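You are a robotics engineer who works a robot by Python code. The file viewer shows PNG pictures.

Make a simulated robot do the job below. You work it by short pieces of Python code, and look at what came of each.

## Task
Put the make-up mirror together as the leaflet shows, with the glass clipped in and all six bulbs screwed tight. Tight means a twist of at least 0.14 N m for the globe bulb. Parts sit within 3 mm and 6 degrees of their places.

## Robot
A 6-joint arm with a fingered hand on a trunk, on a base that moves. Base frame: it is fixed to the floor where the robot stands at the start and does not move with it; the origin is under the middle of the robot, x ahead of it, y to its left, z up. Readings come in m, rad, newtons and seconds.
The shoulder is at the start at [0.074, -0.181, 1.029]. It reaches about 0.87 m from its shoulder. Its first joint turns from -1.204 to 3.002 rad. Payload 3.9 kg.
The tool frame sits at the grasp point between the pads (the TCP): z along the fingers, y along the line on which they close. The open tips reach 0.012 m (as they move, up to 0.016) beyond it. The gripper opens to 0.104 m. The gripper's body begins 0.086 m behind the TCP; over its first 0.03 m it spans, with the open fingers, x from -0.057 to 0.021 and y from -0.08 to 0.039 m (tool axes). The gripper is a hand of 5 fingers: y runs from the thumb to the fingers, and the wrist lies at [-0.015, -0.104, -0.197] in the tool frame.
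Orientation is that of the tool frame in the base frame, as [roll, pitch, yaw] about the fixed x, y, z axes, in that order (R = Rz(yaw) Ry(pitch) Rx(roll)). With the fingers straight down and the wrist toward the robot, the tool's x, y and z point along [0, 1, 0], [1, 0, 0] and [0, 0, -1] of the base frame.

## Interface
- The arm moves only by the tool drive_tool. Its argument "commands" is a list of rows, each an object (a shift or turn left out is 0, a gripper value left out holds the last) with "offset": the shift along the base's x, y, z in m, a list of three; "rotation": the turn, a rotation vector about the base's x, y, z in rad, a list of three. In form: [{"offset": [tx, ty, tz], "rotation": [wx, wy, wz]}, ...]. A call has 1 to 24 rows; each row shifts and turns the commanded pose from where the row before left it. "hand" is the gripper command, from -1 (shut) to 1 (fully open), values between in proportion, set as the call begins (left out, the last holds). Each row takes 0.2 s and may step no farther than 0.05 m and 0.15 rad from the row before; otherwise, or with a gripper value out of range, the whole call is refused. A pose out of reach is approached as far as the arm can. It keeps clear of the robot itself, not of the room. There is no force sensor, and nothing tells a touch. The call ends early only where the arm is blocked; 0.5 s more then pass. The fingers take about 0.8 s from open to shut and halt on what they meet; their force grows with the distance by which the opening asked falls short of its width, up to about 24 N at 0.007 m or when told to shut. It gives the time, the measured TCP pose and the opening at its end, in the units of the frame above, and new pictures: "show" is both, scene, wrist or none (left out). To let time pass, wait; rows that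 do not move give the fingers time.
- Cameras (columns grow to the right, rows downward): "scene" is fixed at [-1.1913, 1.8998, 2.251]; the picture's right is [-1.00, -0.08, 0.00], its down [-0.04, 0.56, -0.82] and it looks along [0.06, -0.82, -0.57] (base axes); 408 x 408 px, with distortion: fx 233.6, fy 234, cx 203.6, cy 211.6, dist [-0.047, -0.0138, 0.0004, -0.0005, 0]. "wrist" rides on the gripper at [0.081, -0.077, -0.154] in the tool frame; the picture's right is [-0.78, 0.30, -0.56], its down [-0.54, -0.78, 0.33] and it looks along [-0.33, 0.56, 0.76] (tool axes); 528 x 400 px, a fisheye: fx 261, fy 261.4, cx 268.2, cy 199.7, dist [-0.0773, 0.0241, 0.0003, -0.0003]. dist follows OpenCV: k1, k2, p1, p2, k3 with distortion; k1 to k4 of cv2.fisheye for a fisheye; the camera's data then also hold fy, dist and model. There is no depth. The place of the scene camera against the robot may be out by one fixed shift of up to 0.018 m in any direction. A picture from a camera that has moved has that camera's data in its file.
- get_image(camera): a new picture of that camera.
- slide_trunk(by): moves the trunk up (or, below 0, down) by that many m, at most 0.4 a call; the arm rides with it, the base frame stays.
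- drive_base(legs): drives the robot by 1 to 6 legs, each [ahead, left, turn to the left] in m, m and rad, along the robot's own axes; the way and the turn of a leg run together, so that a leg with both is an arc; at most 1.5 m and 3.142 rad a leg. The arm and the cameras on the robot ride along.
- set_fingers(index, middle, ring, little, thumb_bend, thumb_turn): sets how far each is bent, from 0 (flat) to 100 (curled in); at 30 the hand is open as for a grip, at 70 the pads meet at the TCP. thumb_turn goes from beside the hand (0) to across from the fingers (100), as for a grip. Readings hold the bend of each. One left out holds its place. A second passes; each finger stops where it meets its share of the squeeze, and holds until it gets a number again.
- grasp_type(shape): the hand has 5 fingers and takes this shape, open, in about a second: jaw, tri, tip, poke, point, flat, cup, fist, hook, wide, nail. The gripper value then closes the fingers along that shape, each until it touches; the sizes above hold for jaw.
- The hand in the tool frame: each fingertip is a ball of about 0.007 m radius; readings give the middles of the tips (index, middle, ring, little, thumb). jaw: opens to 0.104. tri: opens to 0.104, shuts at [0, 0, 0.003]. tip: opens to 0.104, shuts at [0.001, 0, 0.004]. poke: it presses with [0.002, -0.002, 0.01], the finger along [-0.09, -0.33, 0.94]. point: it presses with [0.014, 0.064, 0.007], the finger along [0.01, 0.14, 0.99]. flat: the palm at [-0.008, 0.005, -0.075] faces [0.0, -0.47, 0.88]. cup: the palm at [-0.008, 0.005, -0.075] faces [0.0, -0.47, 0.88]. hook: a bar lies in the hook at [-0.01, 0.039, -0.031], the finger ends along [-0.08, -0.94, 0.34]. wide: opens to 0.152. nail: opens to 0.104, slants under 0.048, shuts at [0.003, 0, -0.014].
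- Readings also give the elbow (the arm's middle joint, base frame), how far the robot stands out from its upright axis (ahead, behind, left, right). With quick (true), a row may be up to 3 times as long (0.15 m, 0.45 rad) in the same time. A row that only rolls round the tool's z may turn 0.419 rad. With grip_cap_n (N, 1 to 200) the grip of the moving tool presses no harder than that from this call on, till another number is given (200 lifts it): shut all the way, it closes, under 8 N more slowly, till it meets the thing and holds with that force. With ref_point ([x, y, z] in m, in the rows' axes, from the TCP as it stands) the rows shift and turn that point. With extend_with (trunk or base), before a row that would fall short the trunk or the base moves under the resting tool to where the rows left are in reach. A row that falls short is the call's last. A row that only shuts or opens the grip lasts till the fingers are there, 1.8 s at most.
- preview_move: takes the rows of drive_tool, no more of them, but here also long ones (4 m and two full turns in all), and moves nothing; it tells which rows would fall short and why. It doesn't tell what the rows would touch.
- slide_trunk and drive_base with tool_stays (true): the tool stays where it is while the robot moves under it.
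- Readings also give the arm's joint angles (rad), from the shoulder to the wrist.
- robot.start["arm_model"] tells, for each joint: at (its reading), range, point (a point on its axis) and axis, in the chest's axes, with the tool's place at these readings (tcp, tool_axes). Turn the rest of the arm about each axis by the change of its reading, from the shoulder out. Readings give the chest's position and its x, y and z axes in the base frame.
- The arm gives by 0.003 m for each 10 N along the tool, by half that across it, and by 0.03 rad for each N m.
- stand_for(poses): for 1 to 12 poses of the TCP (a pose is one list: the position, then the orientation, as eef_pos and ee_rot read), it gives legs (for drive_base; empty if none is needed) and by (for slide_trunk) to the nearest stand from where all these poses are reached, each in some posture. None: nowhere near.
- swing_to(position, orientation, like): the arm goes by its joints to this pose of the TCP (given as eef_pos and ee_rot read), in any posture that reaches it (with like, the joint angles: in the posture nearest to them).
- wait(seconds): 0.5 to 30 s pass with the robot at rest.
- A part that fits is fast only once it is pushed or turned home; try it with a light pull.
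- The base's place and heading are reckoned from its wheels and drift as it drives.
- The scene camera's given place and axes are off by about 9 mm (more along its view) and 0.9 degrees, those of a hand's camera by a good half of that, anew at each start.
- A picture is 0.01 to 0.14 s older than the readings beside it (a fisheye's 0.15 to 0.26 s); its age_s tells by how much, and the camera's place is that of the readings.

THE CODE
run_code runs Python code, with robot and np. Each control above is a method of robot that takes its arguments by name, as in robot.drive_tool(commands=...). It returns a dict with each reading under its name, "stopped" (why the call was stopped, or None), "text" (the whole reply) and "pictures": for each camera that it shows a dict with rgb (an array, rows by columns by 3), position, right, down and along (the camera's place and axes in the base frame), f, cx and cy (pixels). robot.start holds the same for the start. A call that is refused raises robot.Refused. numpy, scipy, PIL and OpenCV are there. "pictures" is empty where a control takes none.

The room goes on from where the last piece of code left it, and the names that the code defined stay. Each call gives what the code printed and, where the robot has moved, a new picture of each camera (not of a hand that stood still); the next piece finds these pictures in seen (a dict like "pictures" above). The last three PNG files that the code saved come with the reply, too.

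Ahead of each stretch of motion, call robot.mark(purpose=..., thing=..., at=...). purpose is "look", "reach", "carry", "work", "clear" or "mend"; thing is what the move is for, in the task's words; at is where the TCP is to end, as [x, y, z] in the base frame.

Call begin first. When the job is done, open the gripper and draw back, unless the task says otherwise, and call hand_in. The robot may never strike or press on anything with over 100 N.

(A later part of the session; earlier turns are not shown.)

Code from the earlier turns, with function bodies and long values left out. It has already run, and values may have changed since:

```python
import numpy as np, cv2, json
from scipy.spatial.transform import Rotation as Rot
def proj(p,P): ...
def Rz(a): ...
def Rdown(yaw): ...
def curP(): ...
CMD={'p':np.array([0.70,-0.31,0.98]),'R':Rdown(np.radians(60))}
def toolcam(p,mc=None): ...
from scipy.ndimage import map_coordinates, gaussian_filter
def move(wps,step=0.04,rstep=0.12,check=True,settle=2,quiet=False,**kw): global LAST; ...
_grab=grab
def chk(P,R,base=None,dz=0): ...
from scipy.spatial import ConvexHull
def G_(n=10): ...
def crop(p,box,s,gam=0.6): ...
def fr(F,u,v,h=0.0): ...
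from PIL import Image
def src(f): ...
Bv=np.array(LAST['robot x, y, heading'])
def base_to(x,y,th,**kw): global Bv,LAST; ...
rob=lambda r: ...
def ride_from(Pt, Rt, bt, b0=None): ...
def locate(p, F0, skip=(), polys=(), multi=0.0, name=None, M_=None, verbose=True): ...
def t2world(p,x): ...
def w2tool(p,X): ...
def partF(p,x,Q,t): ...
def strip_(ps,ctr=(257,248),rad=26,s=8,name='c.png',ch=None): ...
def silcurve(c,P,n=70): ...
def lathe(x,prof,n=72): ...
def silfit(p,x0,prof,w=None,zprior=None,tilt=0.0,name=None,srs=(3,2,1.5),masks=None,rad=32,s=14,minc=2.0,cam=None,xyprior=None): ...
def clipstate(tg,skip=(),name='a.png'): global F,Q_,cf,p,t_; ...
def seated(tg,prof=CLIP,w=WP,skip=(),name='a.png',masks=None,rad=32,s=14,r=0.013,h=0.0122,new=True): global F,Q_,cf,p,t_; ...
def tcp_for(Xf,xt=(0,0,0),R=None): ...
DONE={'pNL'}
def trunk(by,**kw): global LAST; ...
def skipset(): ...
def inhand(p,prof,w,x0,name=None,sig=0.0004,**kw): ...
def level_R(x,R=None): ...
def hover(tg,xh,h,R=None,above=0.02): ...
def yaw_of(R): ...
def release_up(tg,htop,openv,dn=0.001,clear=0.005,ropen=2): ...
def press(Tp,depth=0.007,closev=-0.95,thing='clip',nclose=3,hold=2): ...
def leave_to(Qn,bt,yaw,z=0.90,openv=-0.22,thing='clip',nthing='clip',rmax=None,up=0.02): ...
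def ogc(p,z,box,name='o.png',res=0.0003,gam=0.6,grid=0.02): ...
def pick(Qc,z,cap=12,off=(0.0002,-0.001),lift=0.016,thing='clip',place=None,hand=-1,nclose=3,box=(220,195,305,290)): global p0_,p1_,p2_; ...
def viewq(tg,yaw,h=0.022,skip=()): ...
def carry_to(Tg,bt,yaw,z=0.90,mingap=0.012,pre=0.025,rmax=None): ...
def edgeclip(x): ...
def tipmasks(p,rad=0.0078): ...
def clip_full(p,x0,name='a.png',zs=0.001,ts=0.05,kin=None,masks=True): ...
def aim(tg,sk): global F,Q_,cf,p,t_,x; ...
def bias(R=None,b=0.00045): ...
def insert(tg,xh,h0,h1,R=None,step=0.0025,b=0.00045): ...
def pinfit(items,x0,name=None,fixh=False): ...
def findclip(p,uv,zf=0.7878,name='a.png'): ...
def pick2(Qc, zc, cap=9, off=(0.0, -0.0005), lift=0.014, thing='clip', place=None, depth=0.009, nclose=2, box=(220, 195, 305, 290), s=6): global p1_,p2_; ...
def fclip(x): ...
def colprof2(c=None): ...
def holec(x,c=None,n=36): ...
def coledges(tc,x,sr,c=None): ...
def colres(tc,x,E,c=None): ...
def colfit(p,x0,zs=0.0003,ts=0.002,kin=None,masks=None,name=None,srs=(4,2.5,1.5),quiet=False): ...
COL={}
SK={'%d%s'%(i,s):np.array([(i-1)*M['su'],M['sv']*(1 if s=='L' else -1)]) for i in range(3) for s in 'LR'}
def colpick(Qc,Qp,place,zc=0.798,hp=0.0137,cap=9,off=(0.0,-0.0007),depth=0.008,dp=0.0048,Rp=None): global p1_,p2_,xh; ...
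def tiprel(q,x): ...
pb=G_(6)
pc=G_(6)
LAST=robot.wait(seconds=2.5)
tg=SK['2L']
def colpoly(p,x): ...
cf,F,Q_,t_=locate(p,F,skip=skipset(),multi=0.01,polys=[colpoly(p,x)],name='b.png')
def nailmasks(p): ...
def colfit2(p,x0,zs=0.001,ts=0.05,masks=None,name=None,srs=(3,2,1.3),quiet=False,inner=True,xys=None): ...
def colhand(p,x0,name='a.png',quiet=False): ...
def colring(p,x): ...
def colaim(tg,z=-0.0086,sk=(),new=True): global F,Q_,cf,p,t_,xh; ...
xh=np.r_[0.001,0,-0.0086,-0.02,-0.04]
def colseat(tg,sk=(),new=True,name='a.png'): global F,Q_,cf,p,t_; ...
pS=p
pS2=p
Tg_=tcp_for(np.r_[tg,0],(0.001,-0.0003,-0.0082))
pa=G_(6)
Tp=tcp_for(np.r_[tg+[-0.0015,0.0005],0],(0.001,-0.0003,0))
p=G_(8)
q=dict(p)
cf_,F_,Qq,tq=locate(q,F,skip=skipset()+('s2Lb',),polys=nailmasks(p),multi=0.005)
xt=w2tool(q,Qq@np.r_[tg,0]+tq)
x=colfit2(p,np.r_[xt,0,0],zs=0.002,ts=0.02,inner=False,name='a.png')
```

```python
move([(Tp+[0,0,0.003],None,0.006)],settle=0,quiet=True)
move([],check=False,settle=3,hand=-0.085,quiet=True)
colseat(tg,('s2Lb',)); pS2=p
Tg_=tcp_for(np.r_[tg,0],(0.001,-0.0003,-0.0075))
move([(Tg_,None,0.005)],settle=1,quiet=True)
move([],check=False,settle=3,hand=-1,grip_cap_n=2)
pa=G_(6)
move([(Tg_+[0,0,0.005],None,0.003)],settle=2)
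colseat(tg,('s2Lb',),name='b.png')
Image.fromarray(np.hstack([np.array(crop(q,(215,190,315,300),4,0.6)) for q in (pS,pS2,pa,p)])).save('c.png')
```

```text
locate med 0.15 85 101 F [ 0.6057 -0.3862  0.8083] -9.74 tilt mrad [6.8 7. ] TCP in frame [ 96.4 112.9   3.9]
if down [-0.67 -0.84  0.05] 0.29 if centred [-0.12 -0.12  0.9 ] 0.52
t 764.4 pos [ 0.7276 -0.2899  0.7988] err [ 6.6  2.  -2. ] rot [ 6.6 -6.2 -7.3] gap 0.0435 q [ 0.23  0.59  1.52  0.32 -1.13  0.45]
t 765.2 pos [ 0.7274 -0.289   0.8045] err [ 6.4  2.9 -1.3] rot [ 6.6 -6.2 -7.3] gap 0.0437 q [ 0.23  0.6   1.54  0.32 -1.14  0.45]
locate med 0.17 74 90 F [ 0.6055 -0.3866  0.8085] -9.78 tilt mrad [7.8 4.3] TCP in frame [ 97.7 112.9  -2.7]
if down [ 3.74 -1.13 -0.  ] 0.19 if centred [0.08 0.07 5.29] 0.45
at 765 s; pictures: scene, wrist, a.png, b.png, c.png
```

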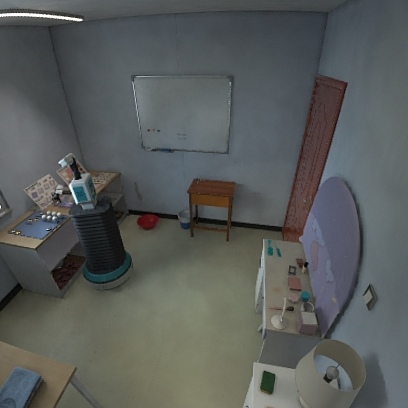

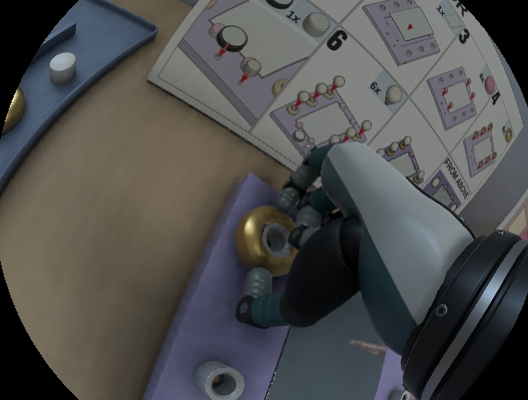

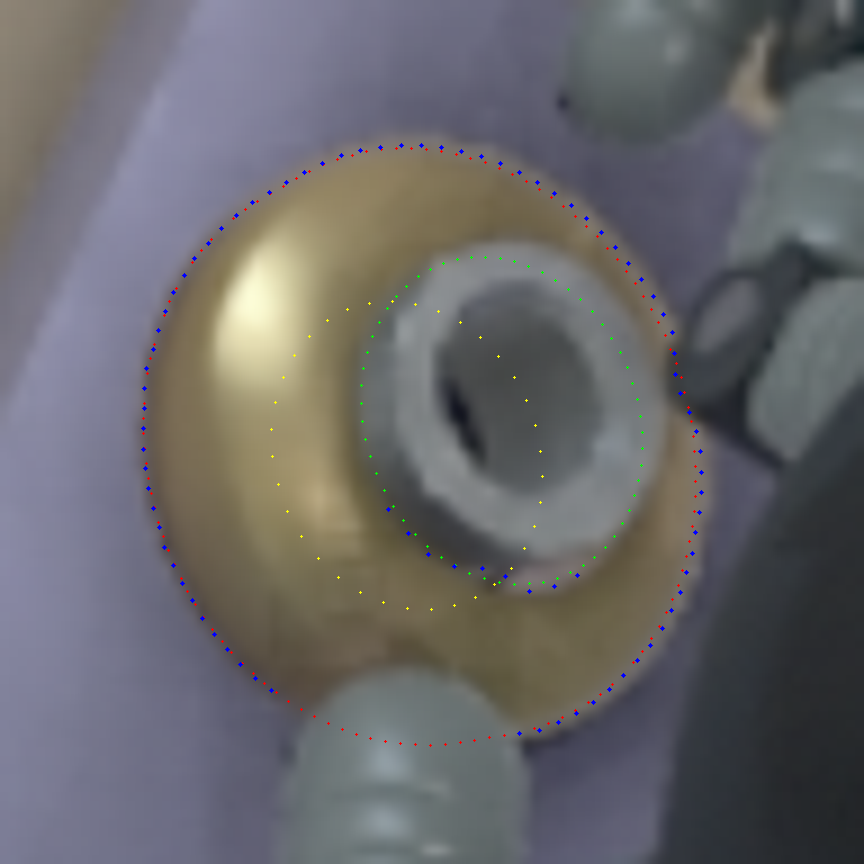

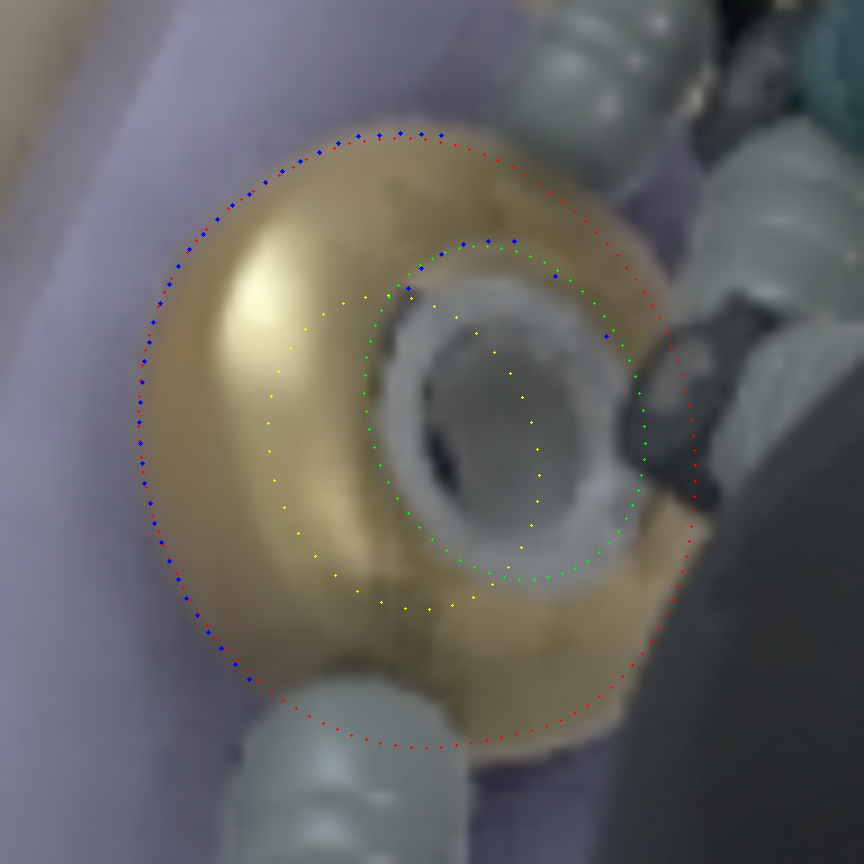

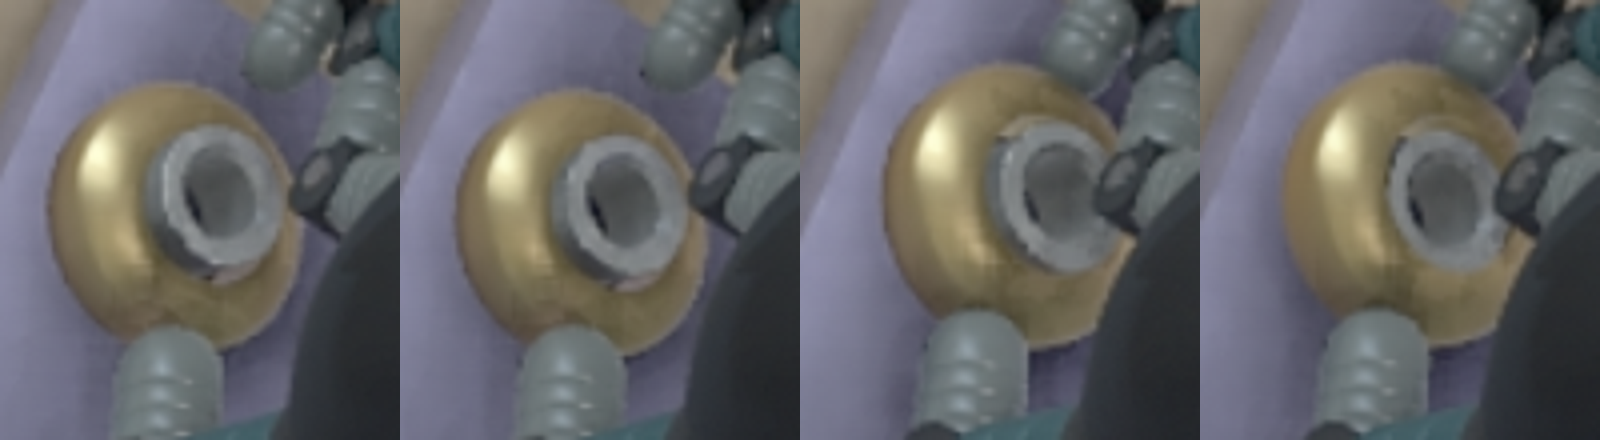

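```python
robot.mark(purpose='clear',thing='collar',at=list(Tg_+[0,0,0.03]))
move([(Tg_,None,0.003)],settle=1,quiet=True)
move([],check=False,settle=2,hand=-0.085,grip_cap_n=200,quiet=True)
move([(Tg_+[0,0,0.024],None,0.012)],settle=2)
colseat(tg,('s2Lb',)); DONE.add('c2L')
COL['c1']=np.array([0.745,-0.06,0.7885])
for k,ys in (('c2',(-20,-10,0)),('c3',(-8,5)),('c1',(-45,0,45,70,90)),('c5',(-8,5)),('c6',(-8,5))):
    for th in (0.4,0.5,0.6,0.7,0.8,0.9,1.0):
        print(k,th,[(y,float(chk(np.r_[COL[k][:2],0.78],Rdown(np.radians(y)),(Bv[0],Bv[1],th))[0]),float(chk(np.r_[COL[k][:2],0.86],Rdown(np.radians(y)),(Bv[0],Bv[1],th))[0])) for y in ys])
```

```text
t 767.7 pos [ 0.727  -0.291   0.8213] err [ 6.   0.9 -3.5] rot [ 4.7 -5.9 -7.3] gap 0.047 q [ 0.24  0.63  1.58  0.35 -1.19  0.47]
locate med 0.18 115 130 F [ 0.6046 -0.3852  0.8087] -9.9 tilt mrad [11.1  1.5] TCP in frame [ 98.4 111.8  16.1]
if down [ 2.02 -0.05  0.05] 0.34 if centred [0.1  0.16 2.39] 0.41
c2 0.4 [(-20, 0.24, 0.25), (-10, 0.26, 0.27), (0, 0.28, 0.31)]
c2 0.5 [(-20, 0.32, 0.35), (-10, 0.35, 0.38), (0, 0.38, 0.42)]
c2 0.6 [(-20, 0.42, 0.47), (-10, 0.45, 0.5), (0, 0.48, 0.55)]
c2 0.7 [(-20, 0.52, 0.43), (-10, 0.55, 0.5), (0, 0.59, 0.58)]
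c2 0.8 [(-20, 0.63, 0.41), (-10, 0.67, 0.51), (0, 0.72, 0.63)]
c2 0.9 [(-20, 0.63, 0.46), (-10, 0.69, 0.41), (0, 0.61, 0.16)]
c2 1.0 [(-20, 0.53, -1.0), (-10, 0.43, -1.0), (0, 0.31, -1.0)]
c3 0.4 [(-8, 0.17, 0.34), (5, 0.25, 0.38)]
c3 0.5 [(-8, 0.35, 0.44), (5, 0.42, 0.48)]
c3 0.6 [(-8, 0.5, 0.54), (5, 0.54, 0.59)]
c3 0.7 [(-8, 0.6, 0.64), (5, 0.64, 0.71)]
c3 0.8 [(-8, 0.7, 0.62), (5, 0.74, 0.72)]
c3 0.9 [(-8, 0.78, 0.64), (5, 0.71, 0.54)]
c3 1.0 [(-8, 0.6, 0.31), (5, 0.51, -1.0)]
c1 0.4 [(-45, 0.26, 0.28), (0, 0.37, 0.43), (45, 0.6, 0.61), (70, 0.62, 0.48), (90, 0.44, 0.29)]
c1 0.5 [(-45, 0.35, 0.3), (0, 0.48, 0.56), (45, 0.72, 0.74), (70, 0.71, 0.61), (90, 0.49, 0.39)]
c1 0.6 [(-45, 0.44, 0.23), (0, 0.61, 0.6), (45, 0.67, 0.44), (70, 0.64, 0.45), (90, 0.6, 0.54)]
c1 0.7 [(-45, 0.39, 0.17), (0, 0.73, 0.44), (45, 0.42, -1.0), (70, 0.41, -0.02), (90, 0.49, 0.26)]
c1 0.8 [(-45, 0.37, 0.17), (0, 0.47, -1.0), (45, -0.09, -1.0), (70, 0.09, -1.0), (90, 0.26, -1.0)]
c1 0.9 [(-45, 0.39, -1.0), (0, -1.0, -1.0), (45, -1.0, -1.0), (70, -1.0, -1.0), (90, -0.04, -1.0)]
c1 1.0 [(-45, 0.19, -1.0), (0, -1.0, -1.0), (45, -1.0, -1.0), (70, -1.0, -1.0), (90, -1.0, -1.0)]
c5 0.4 [(-8, -1.0, -1.0), (5, -1.0, -1.0)]
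c5 0.5 [(-8, -1.0, -1.0), (5, -1.0, -0.01)]
c5 0.6 [(-8, -1.0, 0.08), (5, -1.0, 0.23)]
c5 0.7 [(-8, -0.06, 0.29), (5, 0.12, 0.36)]
c5 0.8 [(-8, 0.18, 0.44), (5, 0.31, 0.47)]
c5 0.9 [(-8, 0.36, 0.54), (5, 0.47, 0.57)]
c5 1.0 [(-8, 0.5, 0.57), (5, 0.6, 0.64)]
c6 0.4 [(-8, -1.0, -1.0), (5, -1.0, -1.0)]
c6 0.5 [(-8, -1.0, -1.0), (5, -1.0, -1.0)]
c6 0.6 [(-8, -1.0, -1.0), (5, -1.0, -1.0)]
c6 0.7 [(-8, -1.0, -1.0), (5, -1.0, -1.0)]
c6 0.8 [(-8, -1.0, -0.1), (5, -1.0, 0.09)]
c6 0.9 [(-8, -1.0, 0.17), (5, -0.12, 0.3)]
c6 1.0 [(-8, 0.01, 0.36), (5, 0.16, 0.46)]
at 768 s; pictures: scene, wrist, a.png
```

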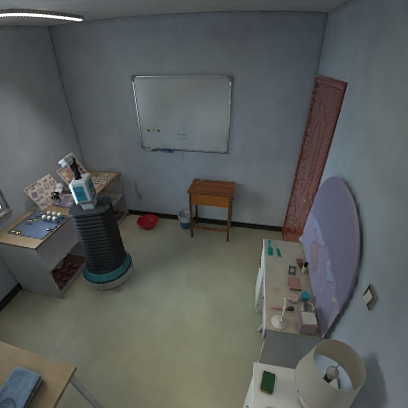

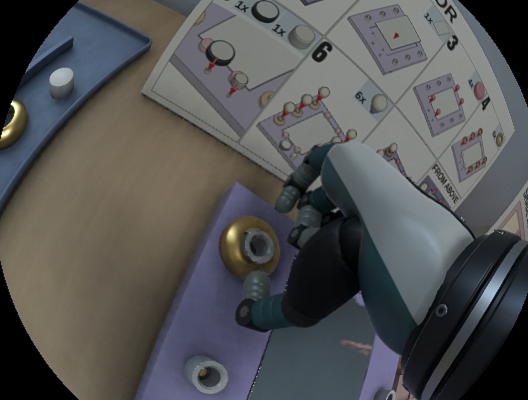

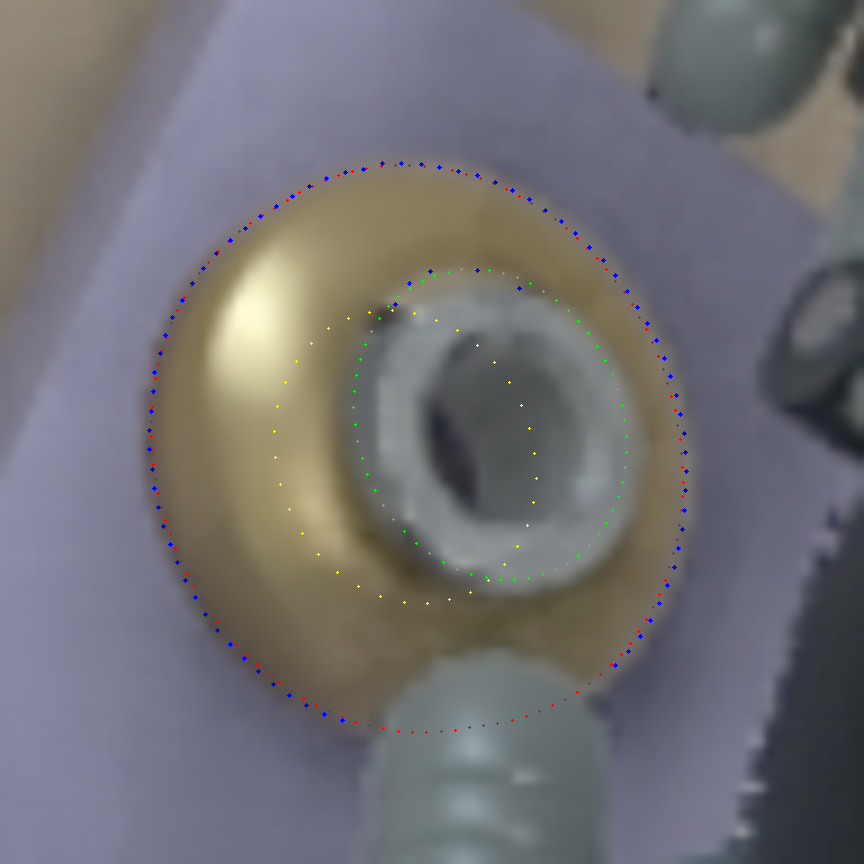

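```python
def colfree(q,tg):
    cf_,F_,Qq,tq=locate(q,F,skip=skipset(),polys=nailmasks(q),verbose=False)
    xt=w2tool(q,Qq@np.r_[tg,0]+tq)
    so=proj(toolcam(q),lathe(np.r_[xt,0,0],[(0.0145,0.0137),(0.0145,0.0178)],24)); so=so[ConvexHull(so).vertices]
    x=colfit2(q,np.r_[xt,0,0],zs=0.005,ts=0.002,inner=False,masks=nailmasks(q)+[so],quiet=True,srs=(4,2,1.3)); print(np.round((partF(q,x,Qq,tq)-np.r_[tg,0])*1000,2),round(colfit2.med,2))
for q in (pS,pS2,p): colfree(q,tg)
Image.fromarray(np.hstack([np.array(crop(q,(215,195,305,295),5,0.6)) for q in (pS,pS2,p)])).save('c.png')
```

```text
[-2.23  0.57  2.55] 0.07
[-1.74  0.12  2.63] 0.08
[0.34 1.07 2.97] 0.07
at 768 s; pictures: c.png
```

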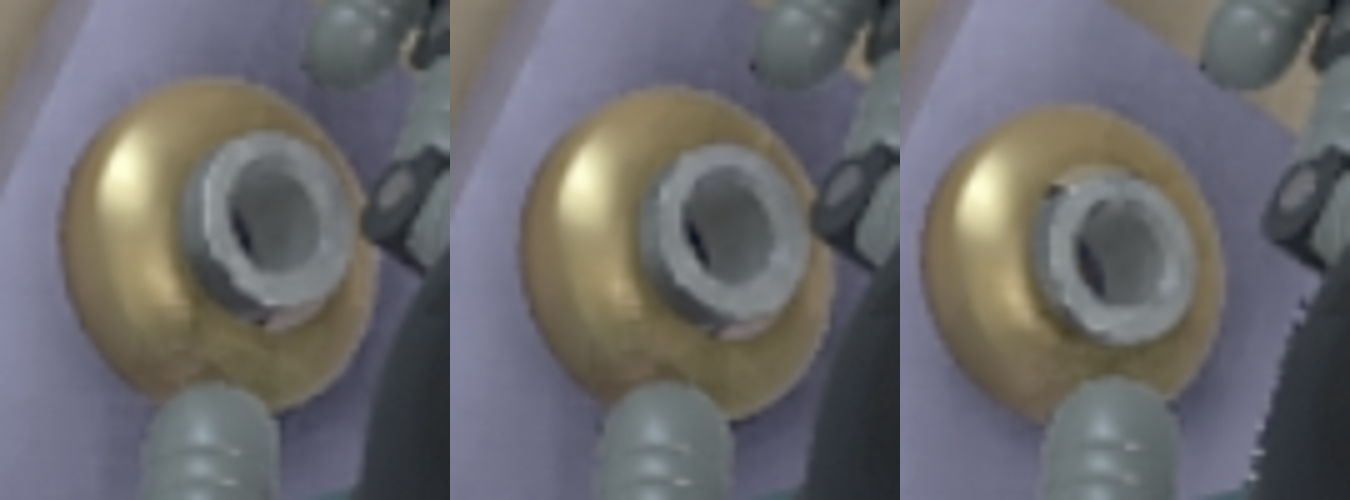

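```python
def go_over(Qn,bt,yaw,z=0.865,zl=0.78,thing='collar',nthing='collar',rmax=None,hand=None,up=0.0,xmax=0.815):
    Rt=Rdown(np.radians(yaw)); Pt=np.r_[Qn[:2],z]
    if rmax is not None:
        d=Pt[:2]-np.array(bt[:2]); Pt[:2]=np.array(bt[:2])+d*min(1,rmax/np.linalg.norm(d))
    Pl,Rl=ride_from(Pt,Rt,np.array(bt))
    sw=[Rz((bt[2]-Bv[2])*s)@(Pl-[Bv[0],Bv[1],0])+np.r_[Bv[:2]+(np.array(bt[:2])-Bv[:2])*s,0] for s in np.linspace(0,1,21)]
    m1,m2=chk(Pl,Rl)[0],chk(np.r_[Qn[:2],zl],Rt,bt)[0]; xm=max([a[0] for a in sw if a[1]<-0.09]+[0])
    print('margins',m1,m2,'start',np.round(Pl,3),'x max by the leaflet',round(xm,3)); assert m1>0.1 and m2>0.1 and xm<xmax
    P0=CMD['p'].copy(); mid=P0+(Pl-P0)*0.25; mid[2]=max(P0[2]+up,z-0.015)
    Rm=Rot.from_rotvec(0.25*Rot.from_matrix(Rl@CMD['R'].T).as_rotvec()).as_matrix()@CMD['R']
    robot.mark(purpose='reach',thing=nthing,at=[Qn[0],Qn[1],zl])
    kw={} if hand is None else dict(hand=hand,grip_cap_n=200)
    move(([(P0+[0,0,up],None,0.015)] if up else [])+[(mid,Rm),(Pl,Rl)],step=0.045,settle=0,quiet=True,**kw)
    base_to(*bt)
def findcol(p,Qc,span=0.012,name='a.png',zf=0.789):
    # coarse search over the gold mask, then the fine fit
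    tc=toolcam(p); im=np.asarray(p['rgb'],np.float32); g=((im[...,1]-im[...,2])/(im.sum(2)+1)>0.01).astype(np.float32); best_=None
    for dx in np.arange(-span,span+1e-6,0.002):
        for dy in np.arange(-span,span+1e-6,0.002):
            x=np.r_[w2tool(p,[Qc[0]+dx,Qc[1]+dy,zf]),0,0]
            a=proj(tc,lathe(x,[(0.0205,0.006)],24)); b=proj(tc,lathe(x,[(0.0295,0.003)],24))
            s=map_coordinates(g,[a[:,1],a[:,0]],order=1).mean()-map_coordinates(g,[b[:,1],b[:,0]],order=1).mean()
            if best_ is None or s>best_[0]: best_=(s,x)
    x=colfit2(p,best_[1],zs=0.0002,ts=0.002,name=name,srs=(3,2,1.3),inner=False); X=t2world(p,x); print('score',round(best_[0],2),np.round(X,4)); return X
go_over(COL['c2'],(Bv[0],Bv[1],0.7),-15,up=0.008)
p=G_(8); Qc=findcol(p,COL['c2']); ogc(p,0.795,(0.62,0.92,-0.16,0.14),'o.png',res=0.0004)
```

```text
margins 0.45 0.54 start [ 0.709 -0.271  0.865] x max by the leaflet 0.773
t 771.1 stopped None pos [0.7935 0.0123 0.8632] rot [ 3.137 -0.006  1.291] gap 0.047 q [ 0.34  0.44  0.    1.64 -0.09 -1.55  0.91] bend [61.0, 93.0, 95.0, 96.0, 39.0, 100.0]
base [0.1159, 0.0495, 0.7] [0.543, 0.316, 0.29, 0.52]
ridden cmd - reading [-4.1  0.4  1.8] [-4.5  6.  17. ] None
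collar [14.95 -5.24 76.  ] tilt deg [ 0. -0.] 41 8 0 med 0.34
score 0.55 [0.7883 0.0284 0.789 ]
at 771 s; pictures: scene, wrist, a.png, o.png
```

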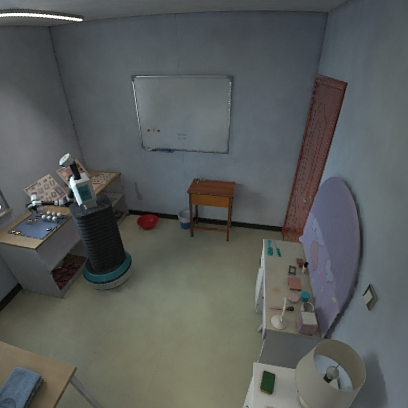

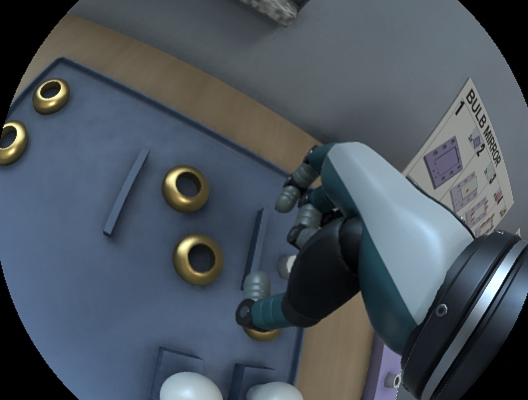

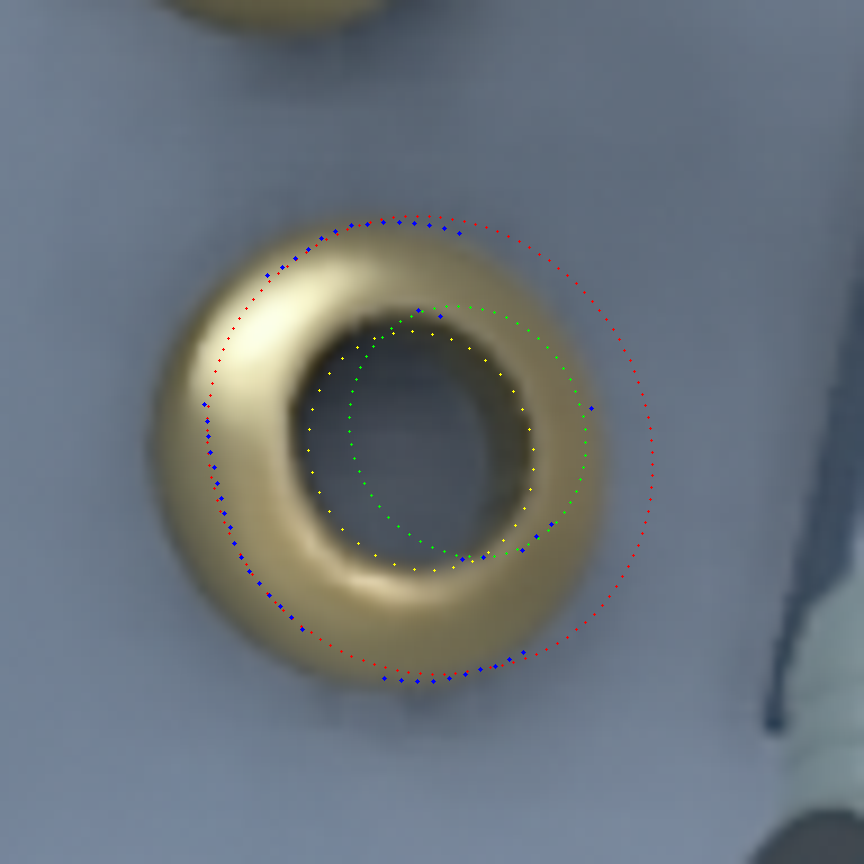

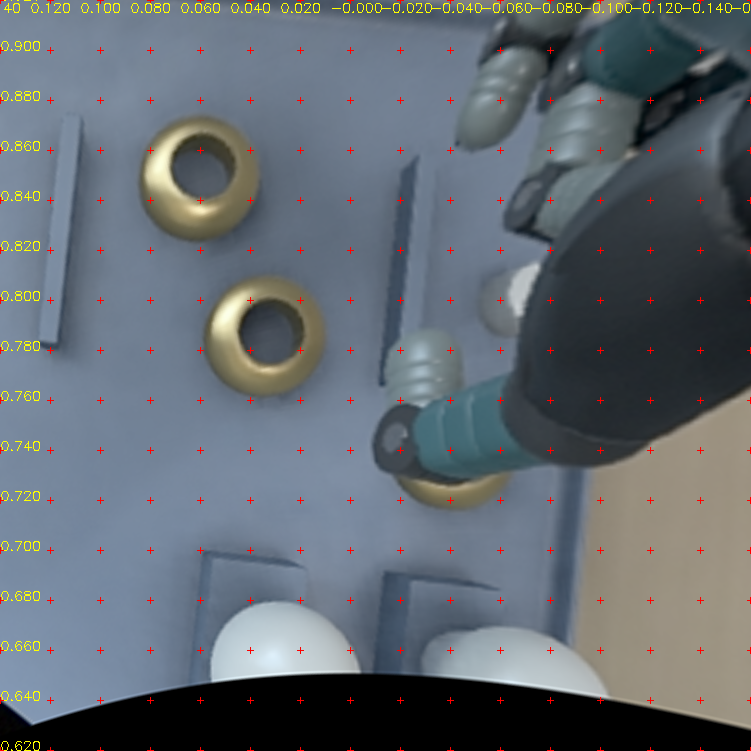

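```python
Qc=findcol(p,COL['c2'],span=0.026); dd=Qc-COL['c2']; dd[2]=0
COL['c3']=findcol(p,COL['c3']+dd,name=None)
def nail_down(Qc,zl=0.806):
    global p
    R=CMD['R']; T=np.r_[Qc[:2]-0.001*R[:2,0],zl]
    move([(T+[0,0,0.025],R,0.03),(T,R,0.013)],settle=2,quiet=True)
    p=G_(8); x=colfit2(p,np.r_[w2tool(p,Qc),0,0],zs=0.0002,ts=0.002,srs=(6,3,1.5),name='a.png',inner=False)
    xf=colfit2(p,x,zs=0.004,ts=0.002,inner=False); print(np.round(t2world(p,x),4),np.round(t2world(p,xf),4),'z err',round((curP()[2]-CMD['p'][2])*1000,1)); return t2world(p,x)
def nail_grip(Qc,place,zc=0.7805,lift=0.016):
    global pa,pb,pc,xh
    R=CMD['R']; T=np.r_[Qc[:2]-0.001*R[:2,0],zc]
    move([(T+[0,0,0.008],R,0.009),(T,R,0.004)],settle=1,quiet=True)
    pa=G_(2)
    move([],check=False,settle=3,hand=-1,grip_cap_n=5)
    pb=G_(2); robot.mark(purpose='carry',thing='collar',at=list(place))
    move([(T+[0,0,lift],R,0.008)],settle=2)
    pc=G_(8); xh=colfit2(pc,np.r_[0.001,0,-0.009,0,-0.04],zs=0.002,ts=0.1,name='a.png',srs=(5,3,1.5)); print(np.round(np.array(LAST['fingertips'])[[0,4]]*1000,1).tolist())
    Image.fromarray(np.hstack([np.array(crop(q,(215,180,325,320),4,0.6)) for q in (pa,pb,pc)])).save('c.png')
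Qc=nail_down(Qc)
```

```text
collar [19.5  -8.97 75.82] tilt deg [-0.1 -0.1] 90 33 0 med 0.09
score 1.0 [0.7858 0.0338 0.7892]
collar [61.65 45.69 75.92] tilt deg [-0.1 -0.1] 90 36 0 med 0.09
score 1.0 [0.8496 0.0603 0.7891]
collar [ 0.27  0.67 16.82] tilt deg [-0.  0.] 6 20 0 med 0.22
collar [ 0.56  0.34 16.11] tilt deg [-0.  0.] 5 20 0 med 0.22
[0.7863 0.0329 0.7892] [0.7861 0.0333 0.7899] z err -2.5
at 773 s; pictures: scene, wrist, a.png
```

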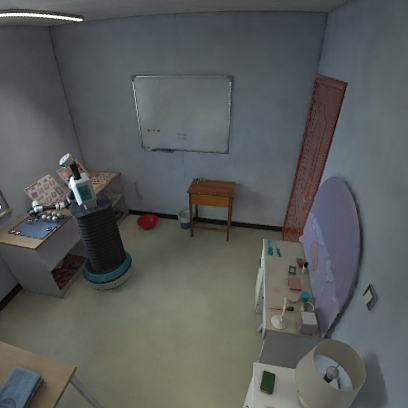

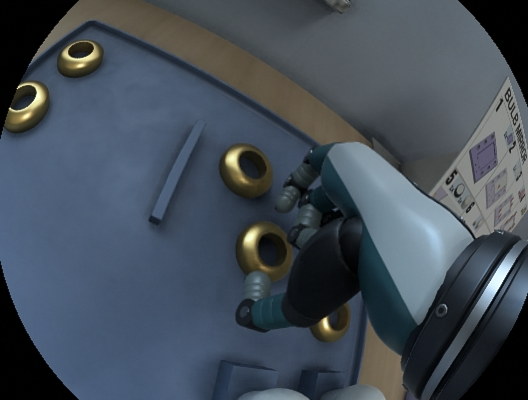

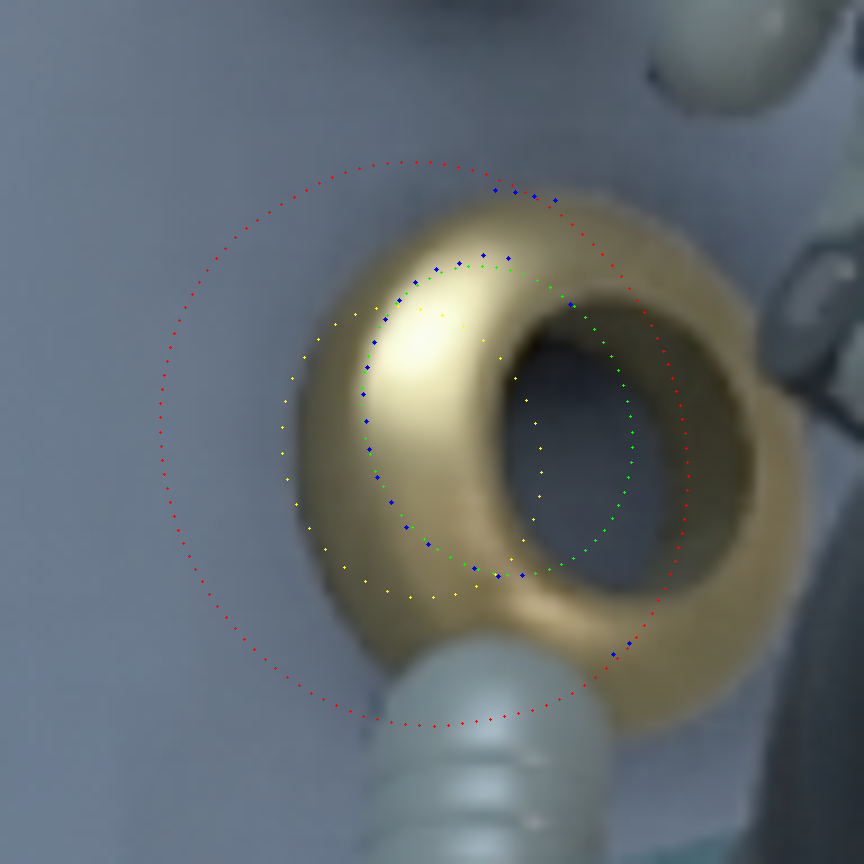

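```python
Qc=findcol(p,Qc,span=0.024); COL['c3']=findcol(p,[0.853,0.045],span=0.016,name=None)
xf=colfit2(p,np.r_[w2tool(p,Qc),0,0],zs=0.004,ts=0.002,inner=False); print(t2world(p,xf))
ogc(p,0.795,(0.62,0.92,-0.16,0.14),'o.png',res=0.0004); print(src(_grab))
```

```text
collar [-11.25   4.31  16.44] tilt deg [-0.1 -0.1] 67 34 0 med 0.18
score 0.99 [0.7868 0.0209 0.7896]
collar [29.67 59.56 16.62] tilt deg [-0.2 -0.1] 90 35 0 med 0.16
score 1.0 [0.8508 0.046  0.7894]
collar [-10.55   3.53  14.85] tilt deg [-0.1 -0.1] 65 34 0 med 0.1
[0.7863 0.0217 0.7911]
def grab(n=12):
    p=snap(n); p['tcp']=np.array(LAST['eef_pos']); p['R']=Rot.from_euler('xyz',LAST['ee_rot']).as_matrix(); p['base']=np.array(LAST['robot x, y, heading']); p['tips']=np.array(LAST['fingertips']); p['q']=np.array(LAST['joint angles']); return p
at 773 s; pictures: a.png, o.png
```

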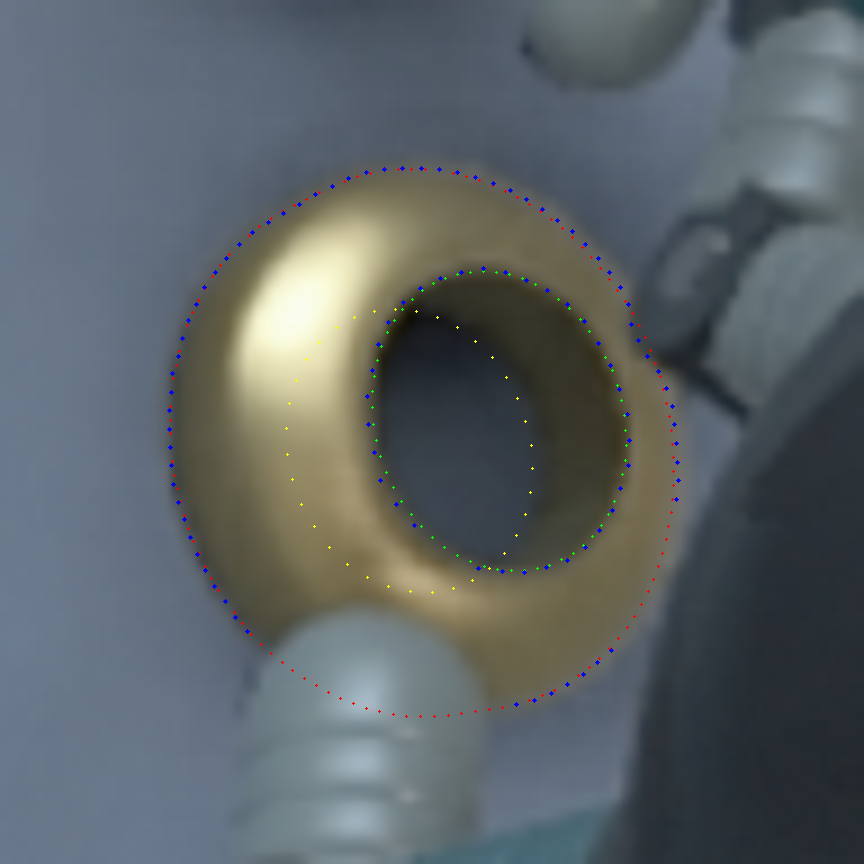

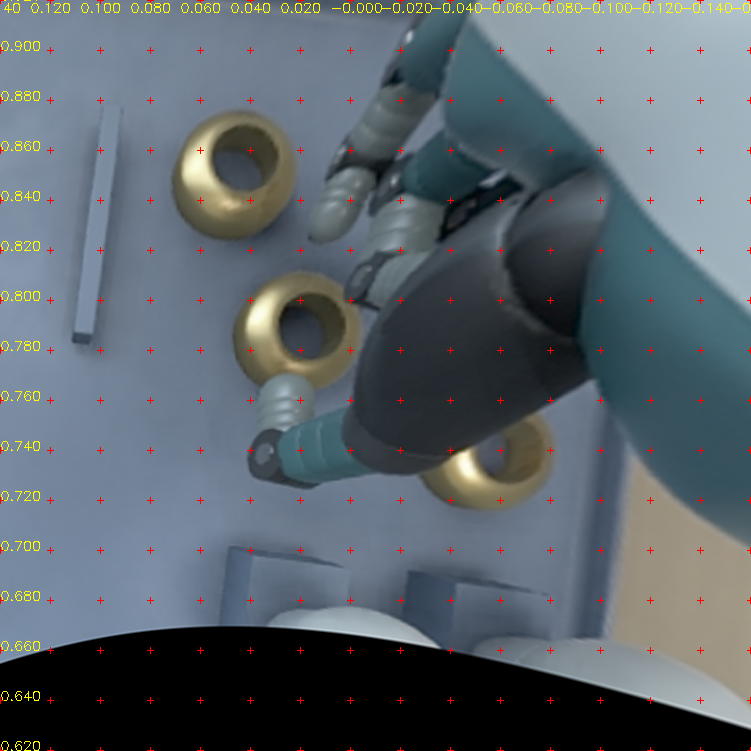

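```python
tg=SK['1L']; W_=fr(F,*tg,0.0)
R=CMD['R']; move([(np.r_[Qc[:2]-0.001*R[:2,0],0.803],R)],settle=0,quiet=True)
nail_grip(Qc,W_-[0,0,0.008],zc=0.7815)
for th in (0.05,0.1,0.15,0.2,0.25):
    bt=(Bv[0],Bv[1],th); print(th,[ (y,float(chk(W_-[0,0,0.008],Rdown(np.radians(y)),bt)[0]),float(chk(np.r_[W_[:2],0.865],Rdown(np.radians(y)),bt)[0])) for y in (-35,-20,-10)])
```

```text
t 776.3 pos [0.7908 0.0208 0.7783] err [ 4.2  0.9 -3.2] rot [  5.2  -7.3 -19. ] gap 0.0421 q [ 0.3   0.35  1.45 -0.18 -1.31  0.96]
t 777.2 pos [0.7923 0.0185 0.7945] err [ 5.7 -1.4 -3. ] rot [  5.2  -7.3 -19. ] gap 0.0421 q [ 0.3   0.36  1.49 -0.17 -1.36  0.95]
collar [ 1.71 -0.28 -8.66] tilt deg [-0.6 -2. ] 46 28 12 med 0.06
[[2.0, 27.5, -14.4], [1.7, -28.8, -15.5]]
0.05 [(-35, 0.31, 0.35), (-20, 0.38, 0.44), (-10, 0.44, 0.51)]
0.1 [(-35, 0.37, 0.42), (-20, 0.45, 0.51), (-10, 0.51, 0.56)]
0.15 [(-35, 0.43, 0.41), (-20, 0.52, 0.53), (-10, 0.58, 0.52)]
0.2 [(-35, 0.5, 0.41), (-20, 0.59, 0.49), (-10, 0.63, 0.48)]
0.25 [(-35, 0.57, 0.43), (-20, 0.6, 0.45), (-10, 0.59, 0.44)]
at 777 s; pictures: scene, wrist, a.png, c.png
```

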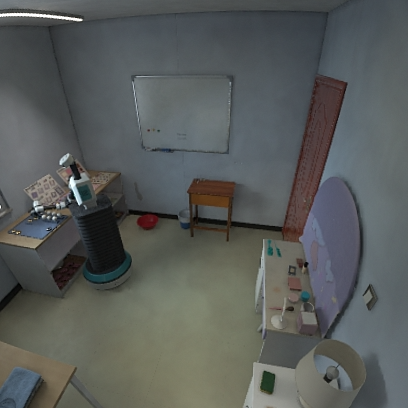

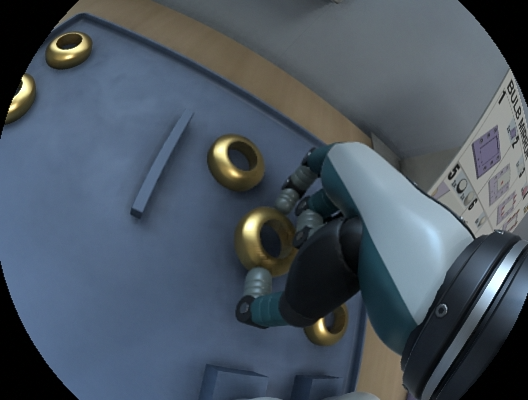

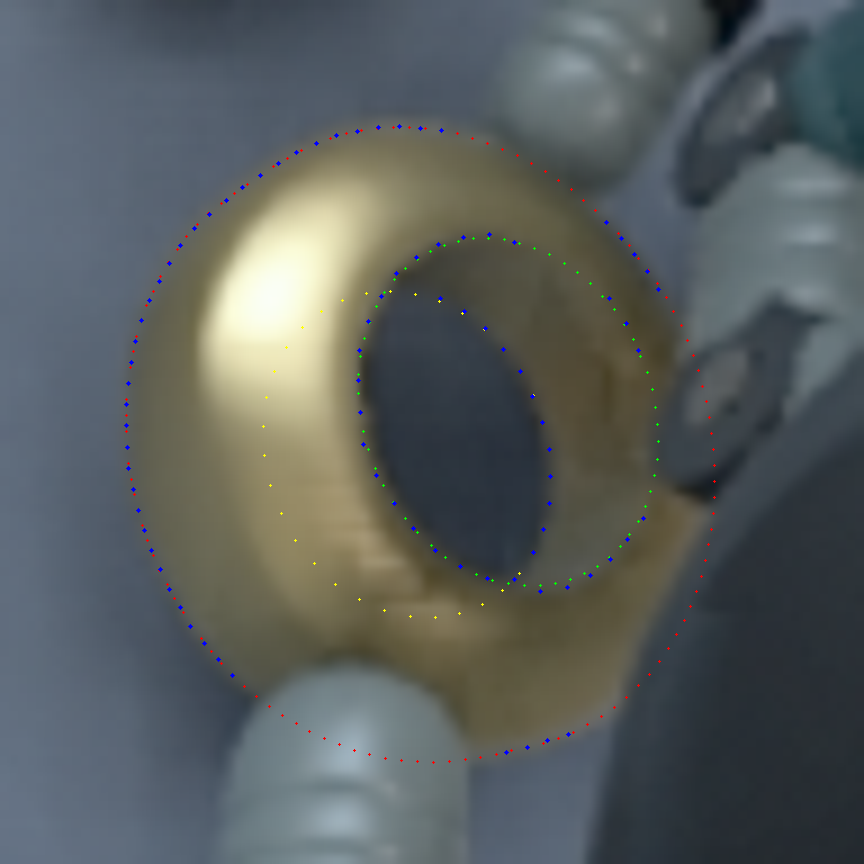

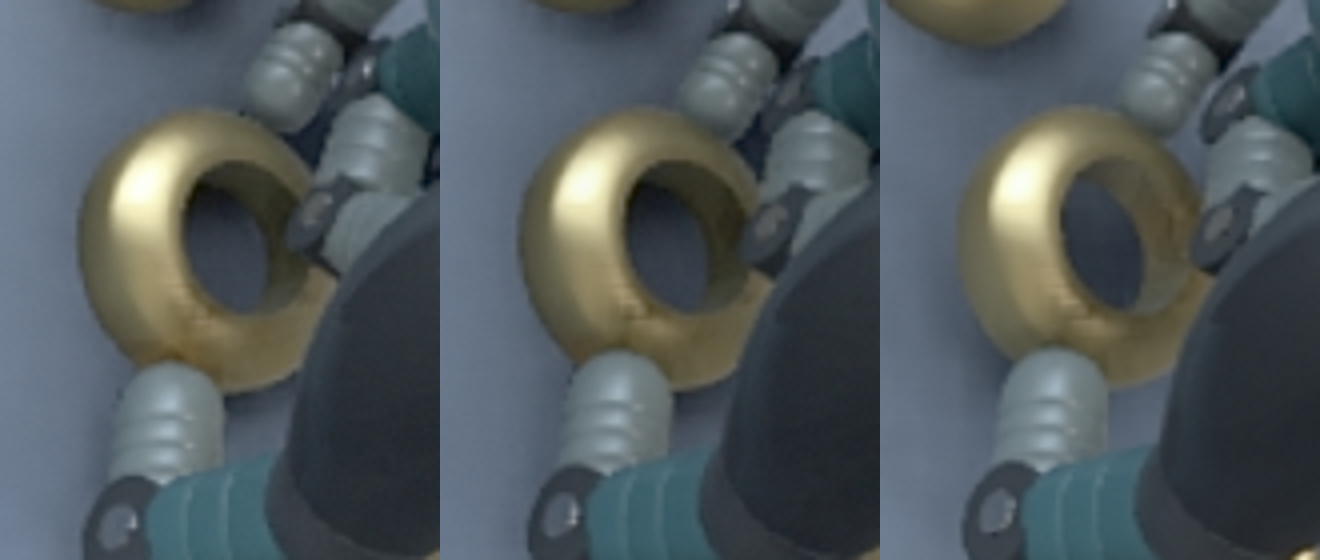

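```python
def col_over(key,bt,yaw,z=0.865,rmax=None,pre=0.02):
    global tg,W_,p,xh,cf,F,Q_,t_,ZH
    tg=SK[key]; W_=fr(F,*tg,0.0); ZH=xh[2]+0.0011
    carry_to(W_,bt,yaw,z=z,mingap=0.038,pre=pre,rmax=rmax)
    move([(np.r_[W_[:2],0.845],Rdown(np.radians(yaw)))],step=0.03,settle=3)
    p=G_(8); xh=colfit2(p,np.r_[xh[:2],ZH,xh[3:]],zs=0.00005,ts=0.1,name='a.png',srs=(4,2,1.3))
    cf,F,Q_,t_=locate(p,F,skip=skipset(),multi=0.01,polys=[colpoly(p,xh)]+nailmasks(p),name='b.png')
    print(np.round((partF(p,xh,Q_,t_)-np.r_[tg,0])*1000,2),LAST['finger_gap'])
def col_hover():
    Rl=level_R(np.r_[xh[:3],0,0]); T=tcp_for(np.r_[tg,0.0205],xh[:3],Rl)
    move([(T+[0,0,0.008],Rl,0.02),(T,Rl,0.008)],settle=3); colaim(tg,z=ZH)
col_over('1L',(Bv[0],Bv[1],0.16),-15,z=0.895,pre=0.04)
```

```text
margins 0.46 0.59 start [0.718 0.034 0.895] x max by the leaflet 0.7
t 779.4 pos [0.7217 0.0322 0.8939] err [ 3.9 -1.7 -1.1] rot [  7.6  -8.9 -17. ] gap 0.0421 q [ 0.1   0.63  2.06  0.29 -1.5   0.66]
t 781.5 stopped None pos [ 0.626  -0.277   0.8937] rot [ 3.133 -0.007  1.291] gap 0.042 q [ 0.1   0.63  0.    2.05  0.29 -1.5   0.66] bend [63.0, 100.0, 100.0, 100.0, 42.0, 100.0]
base [0.1126, 0.0518, 0.153] [0.52, 0.319, 0.284, 0.465]
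ridden cmd - reading [-7.5  2.3  1.3] [-4.4 10.2 11. ] None
t 782.5 pos [ 0.6335 -0.2745  0.8453] err [ 9.4 -1.1  0.3] rot [  6.9  -8.7 -10. ] gap 0.042 q [ 0.08  0.54  1.94  0.21 -1.38  0.59]
collar [ 1.32  0.5  -7.59] tilt deg [-0.5 -1.9] 48 33 12 med 0.09
locate med 0.18 174 225 F [ 0.6038 -0.3799  0.8072] -9.62 tilt mrad [-0.8  5.5] TCP in frame [  2.4 108.2  37.8]
[ 3.01 -4.01 45.43] 0.042
at 783 s; pictures: scene, wrist, a.png, b.png
```

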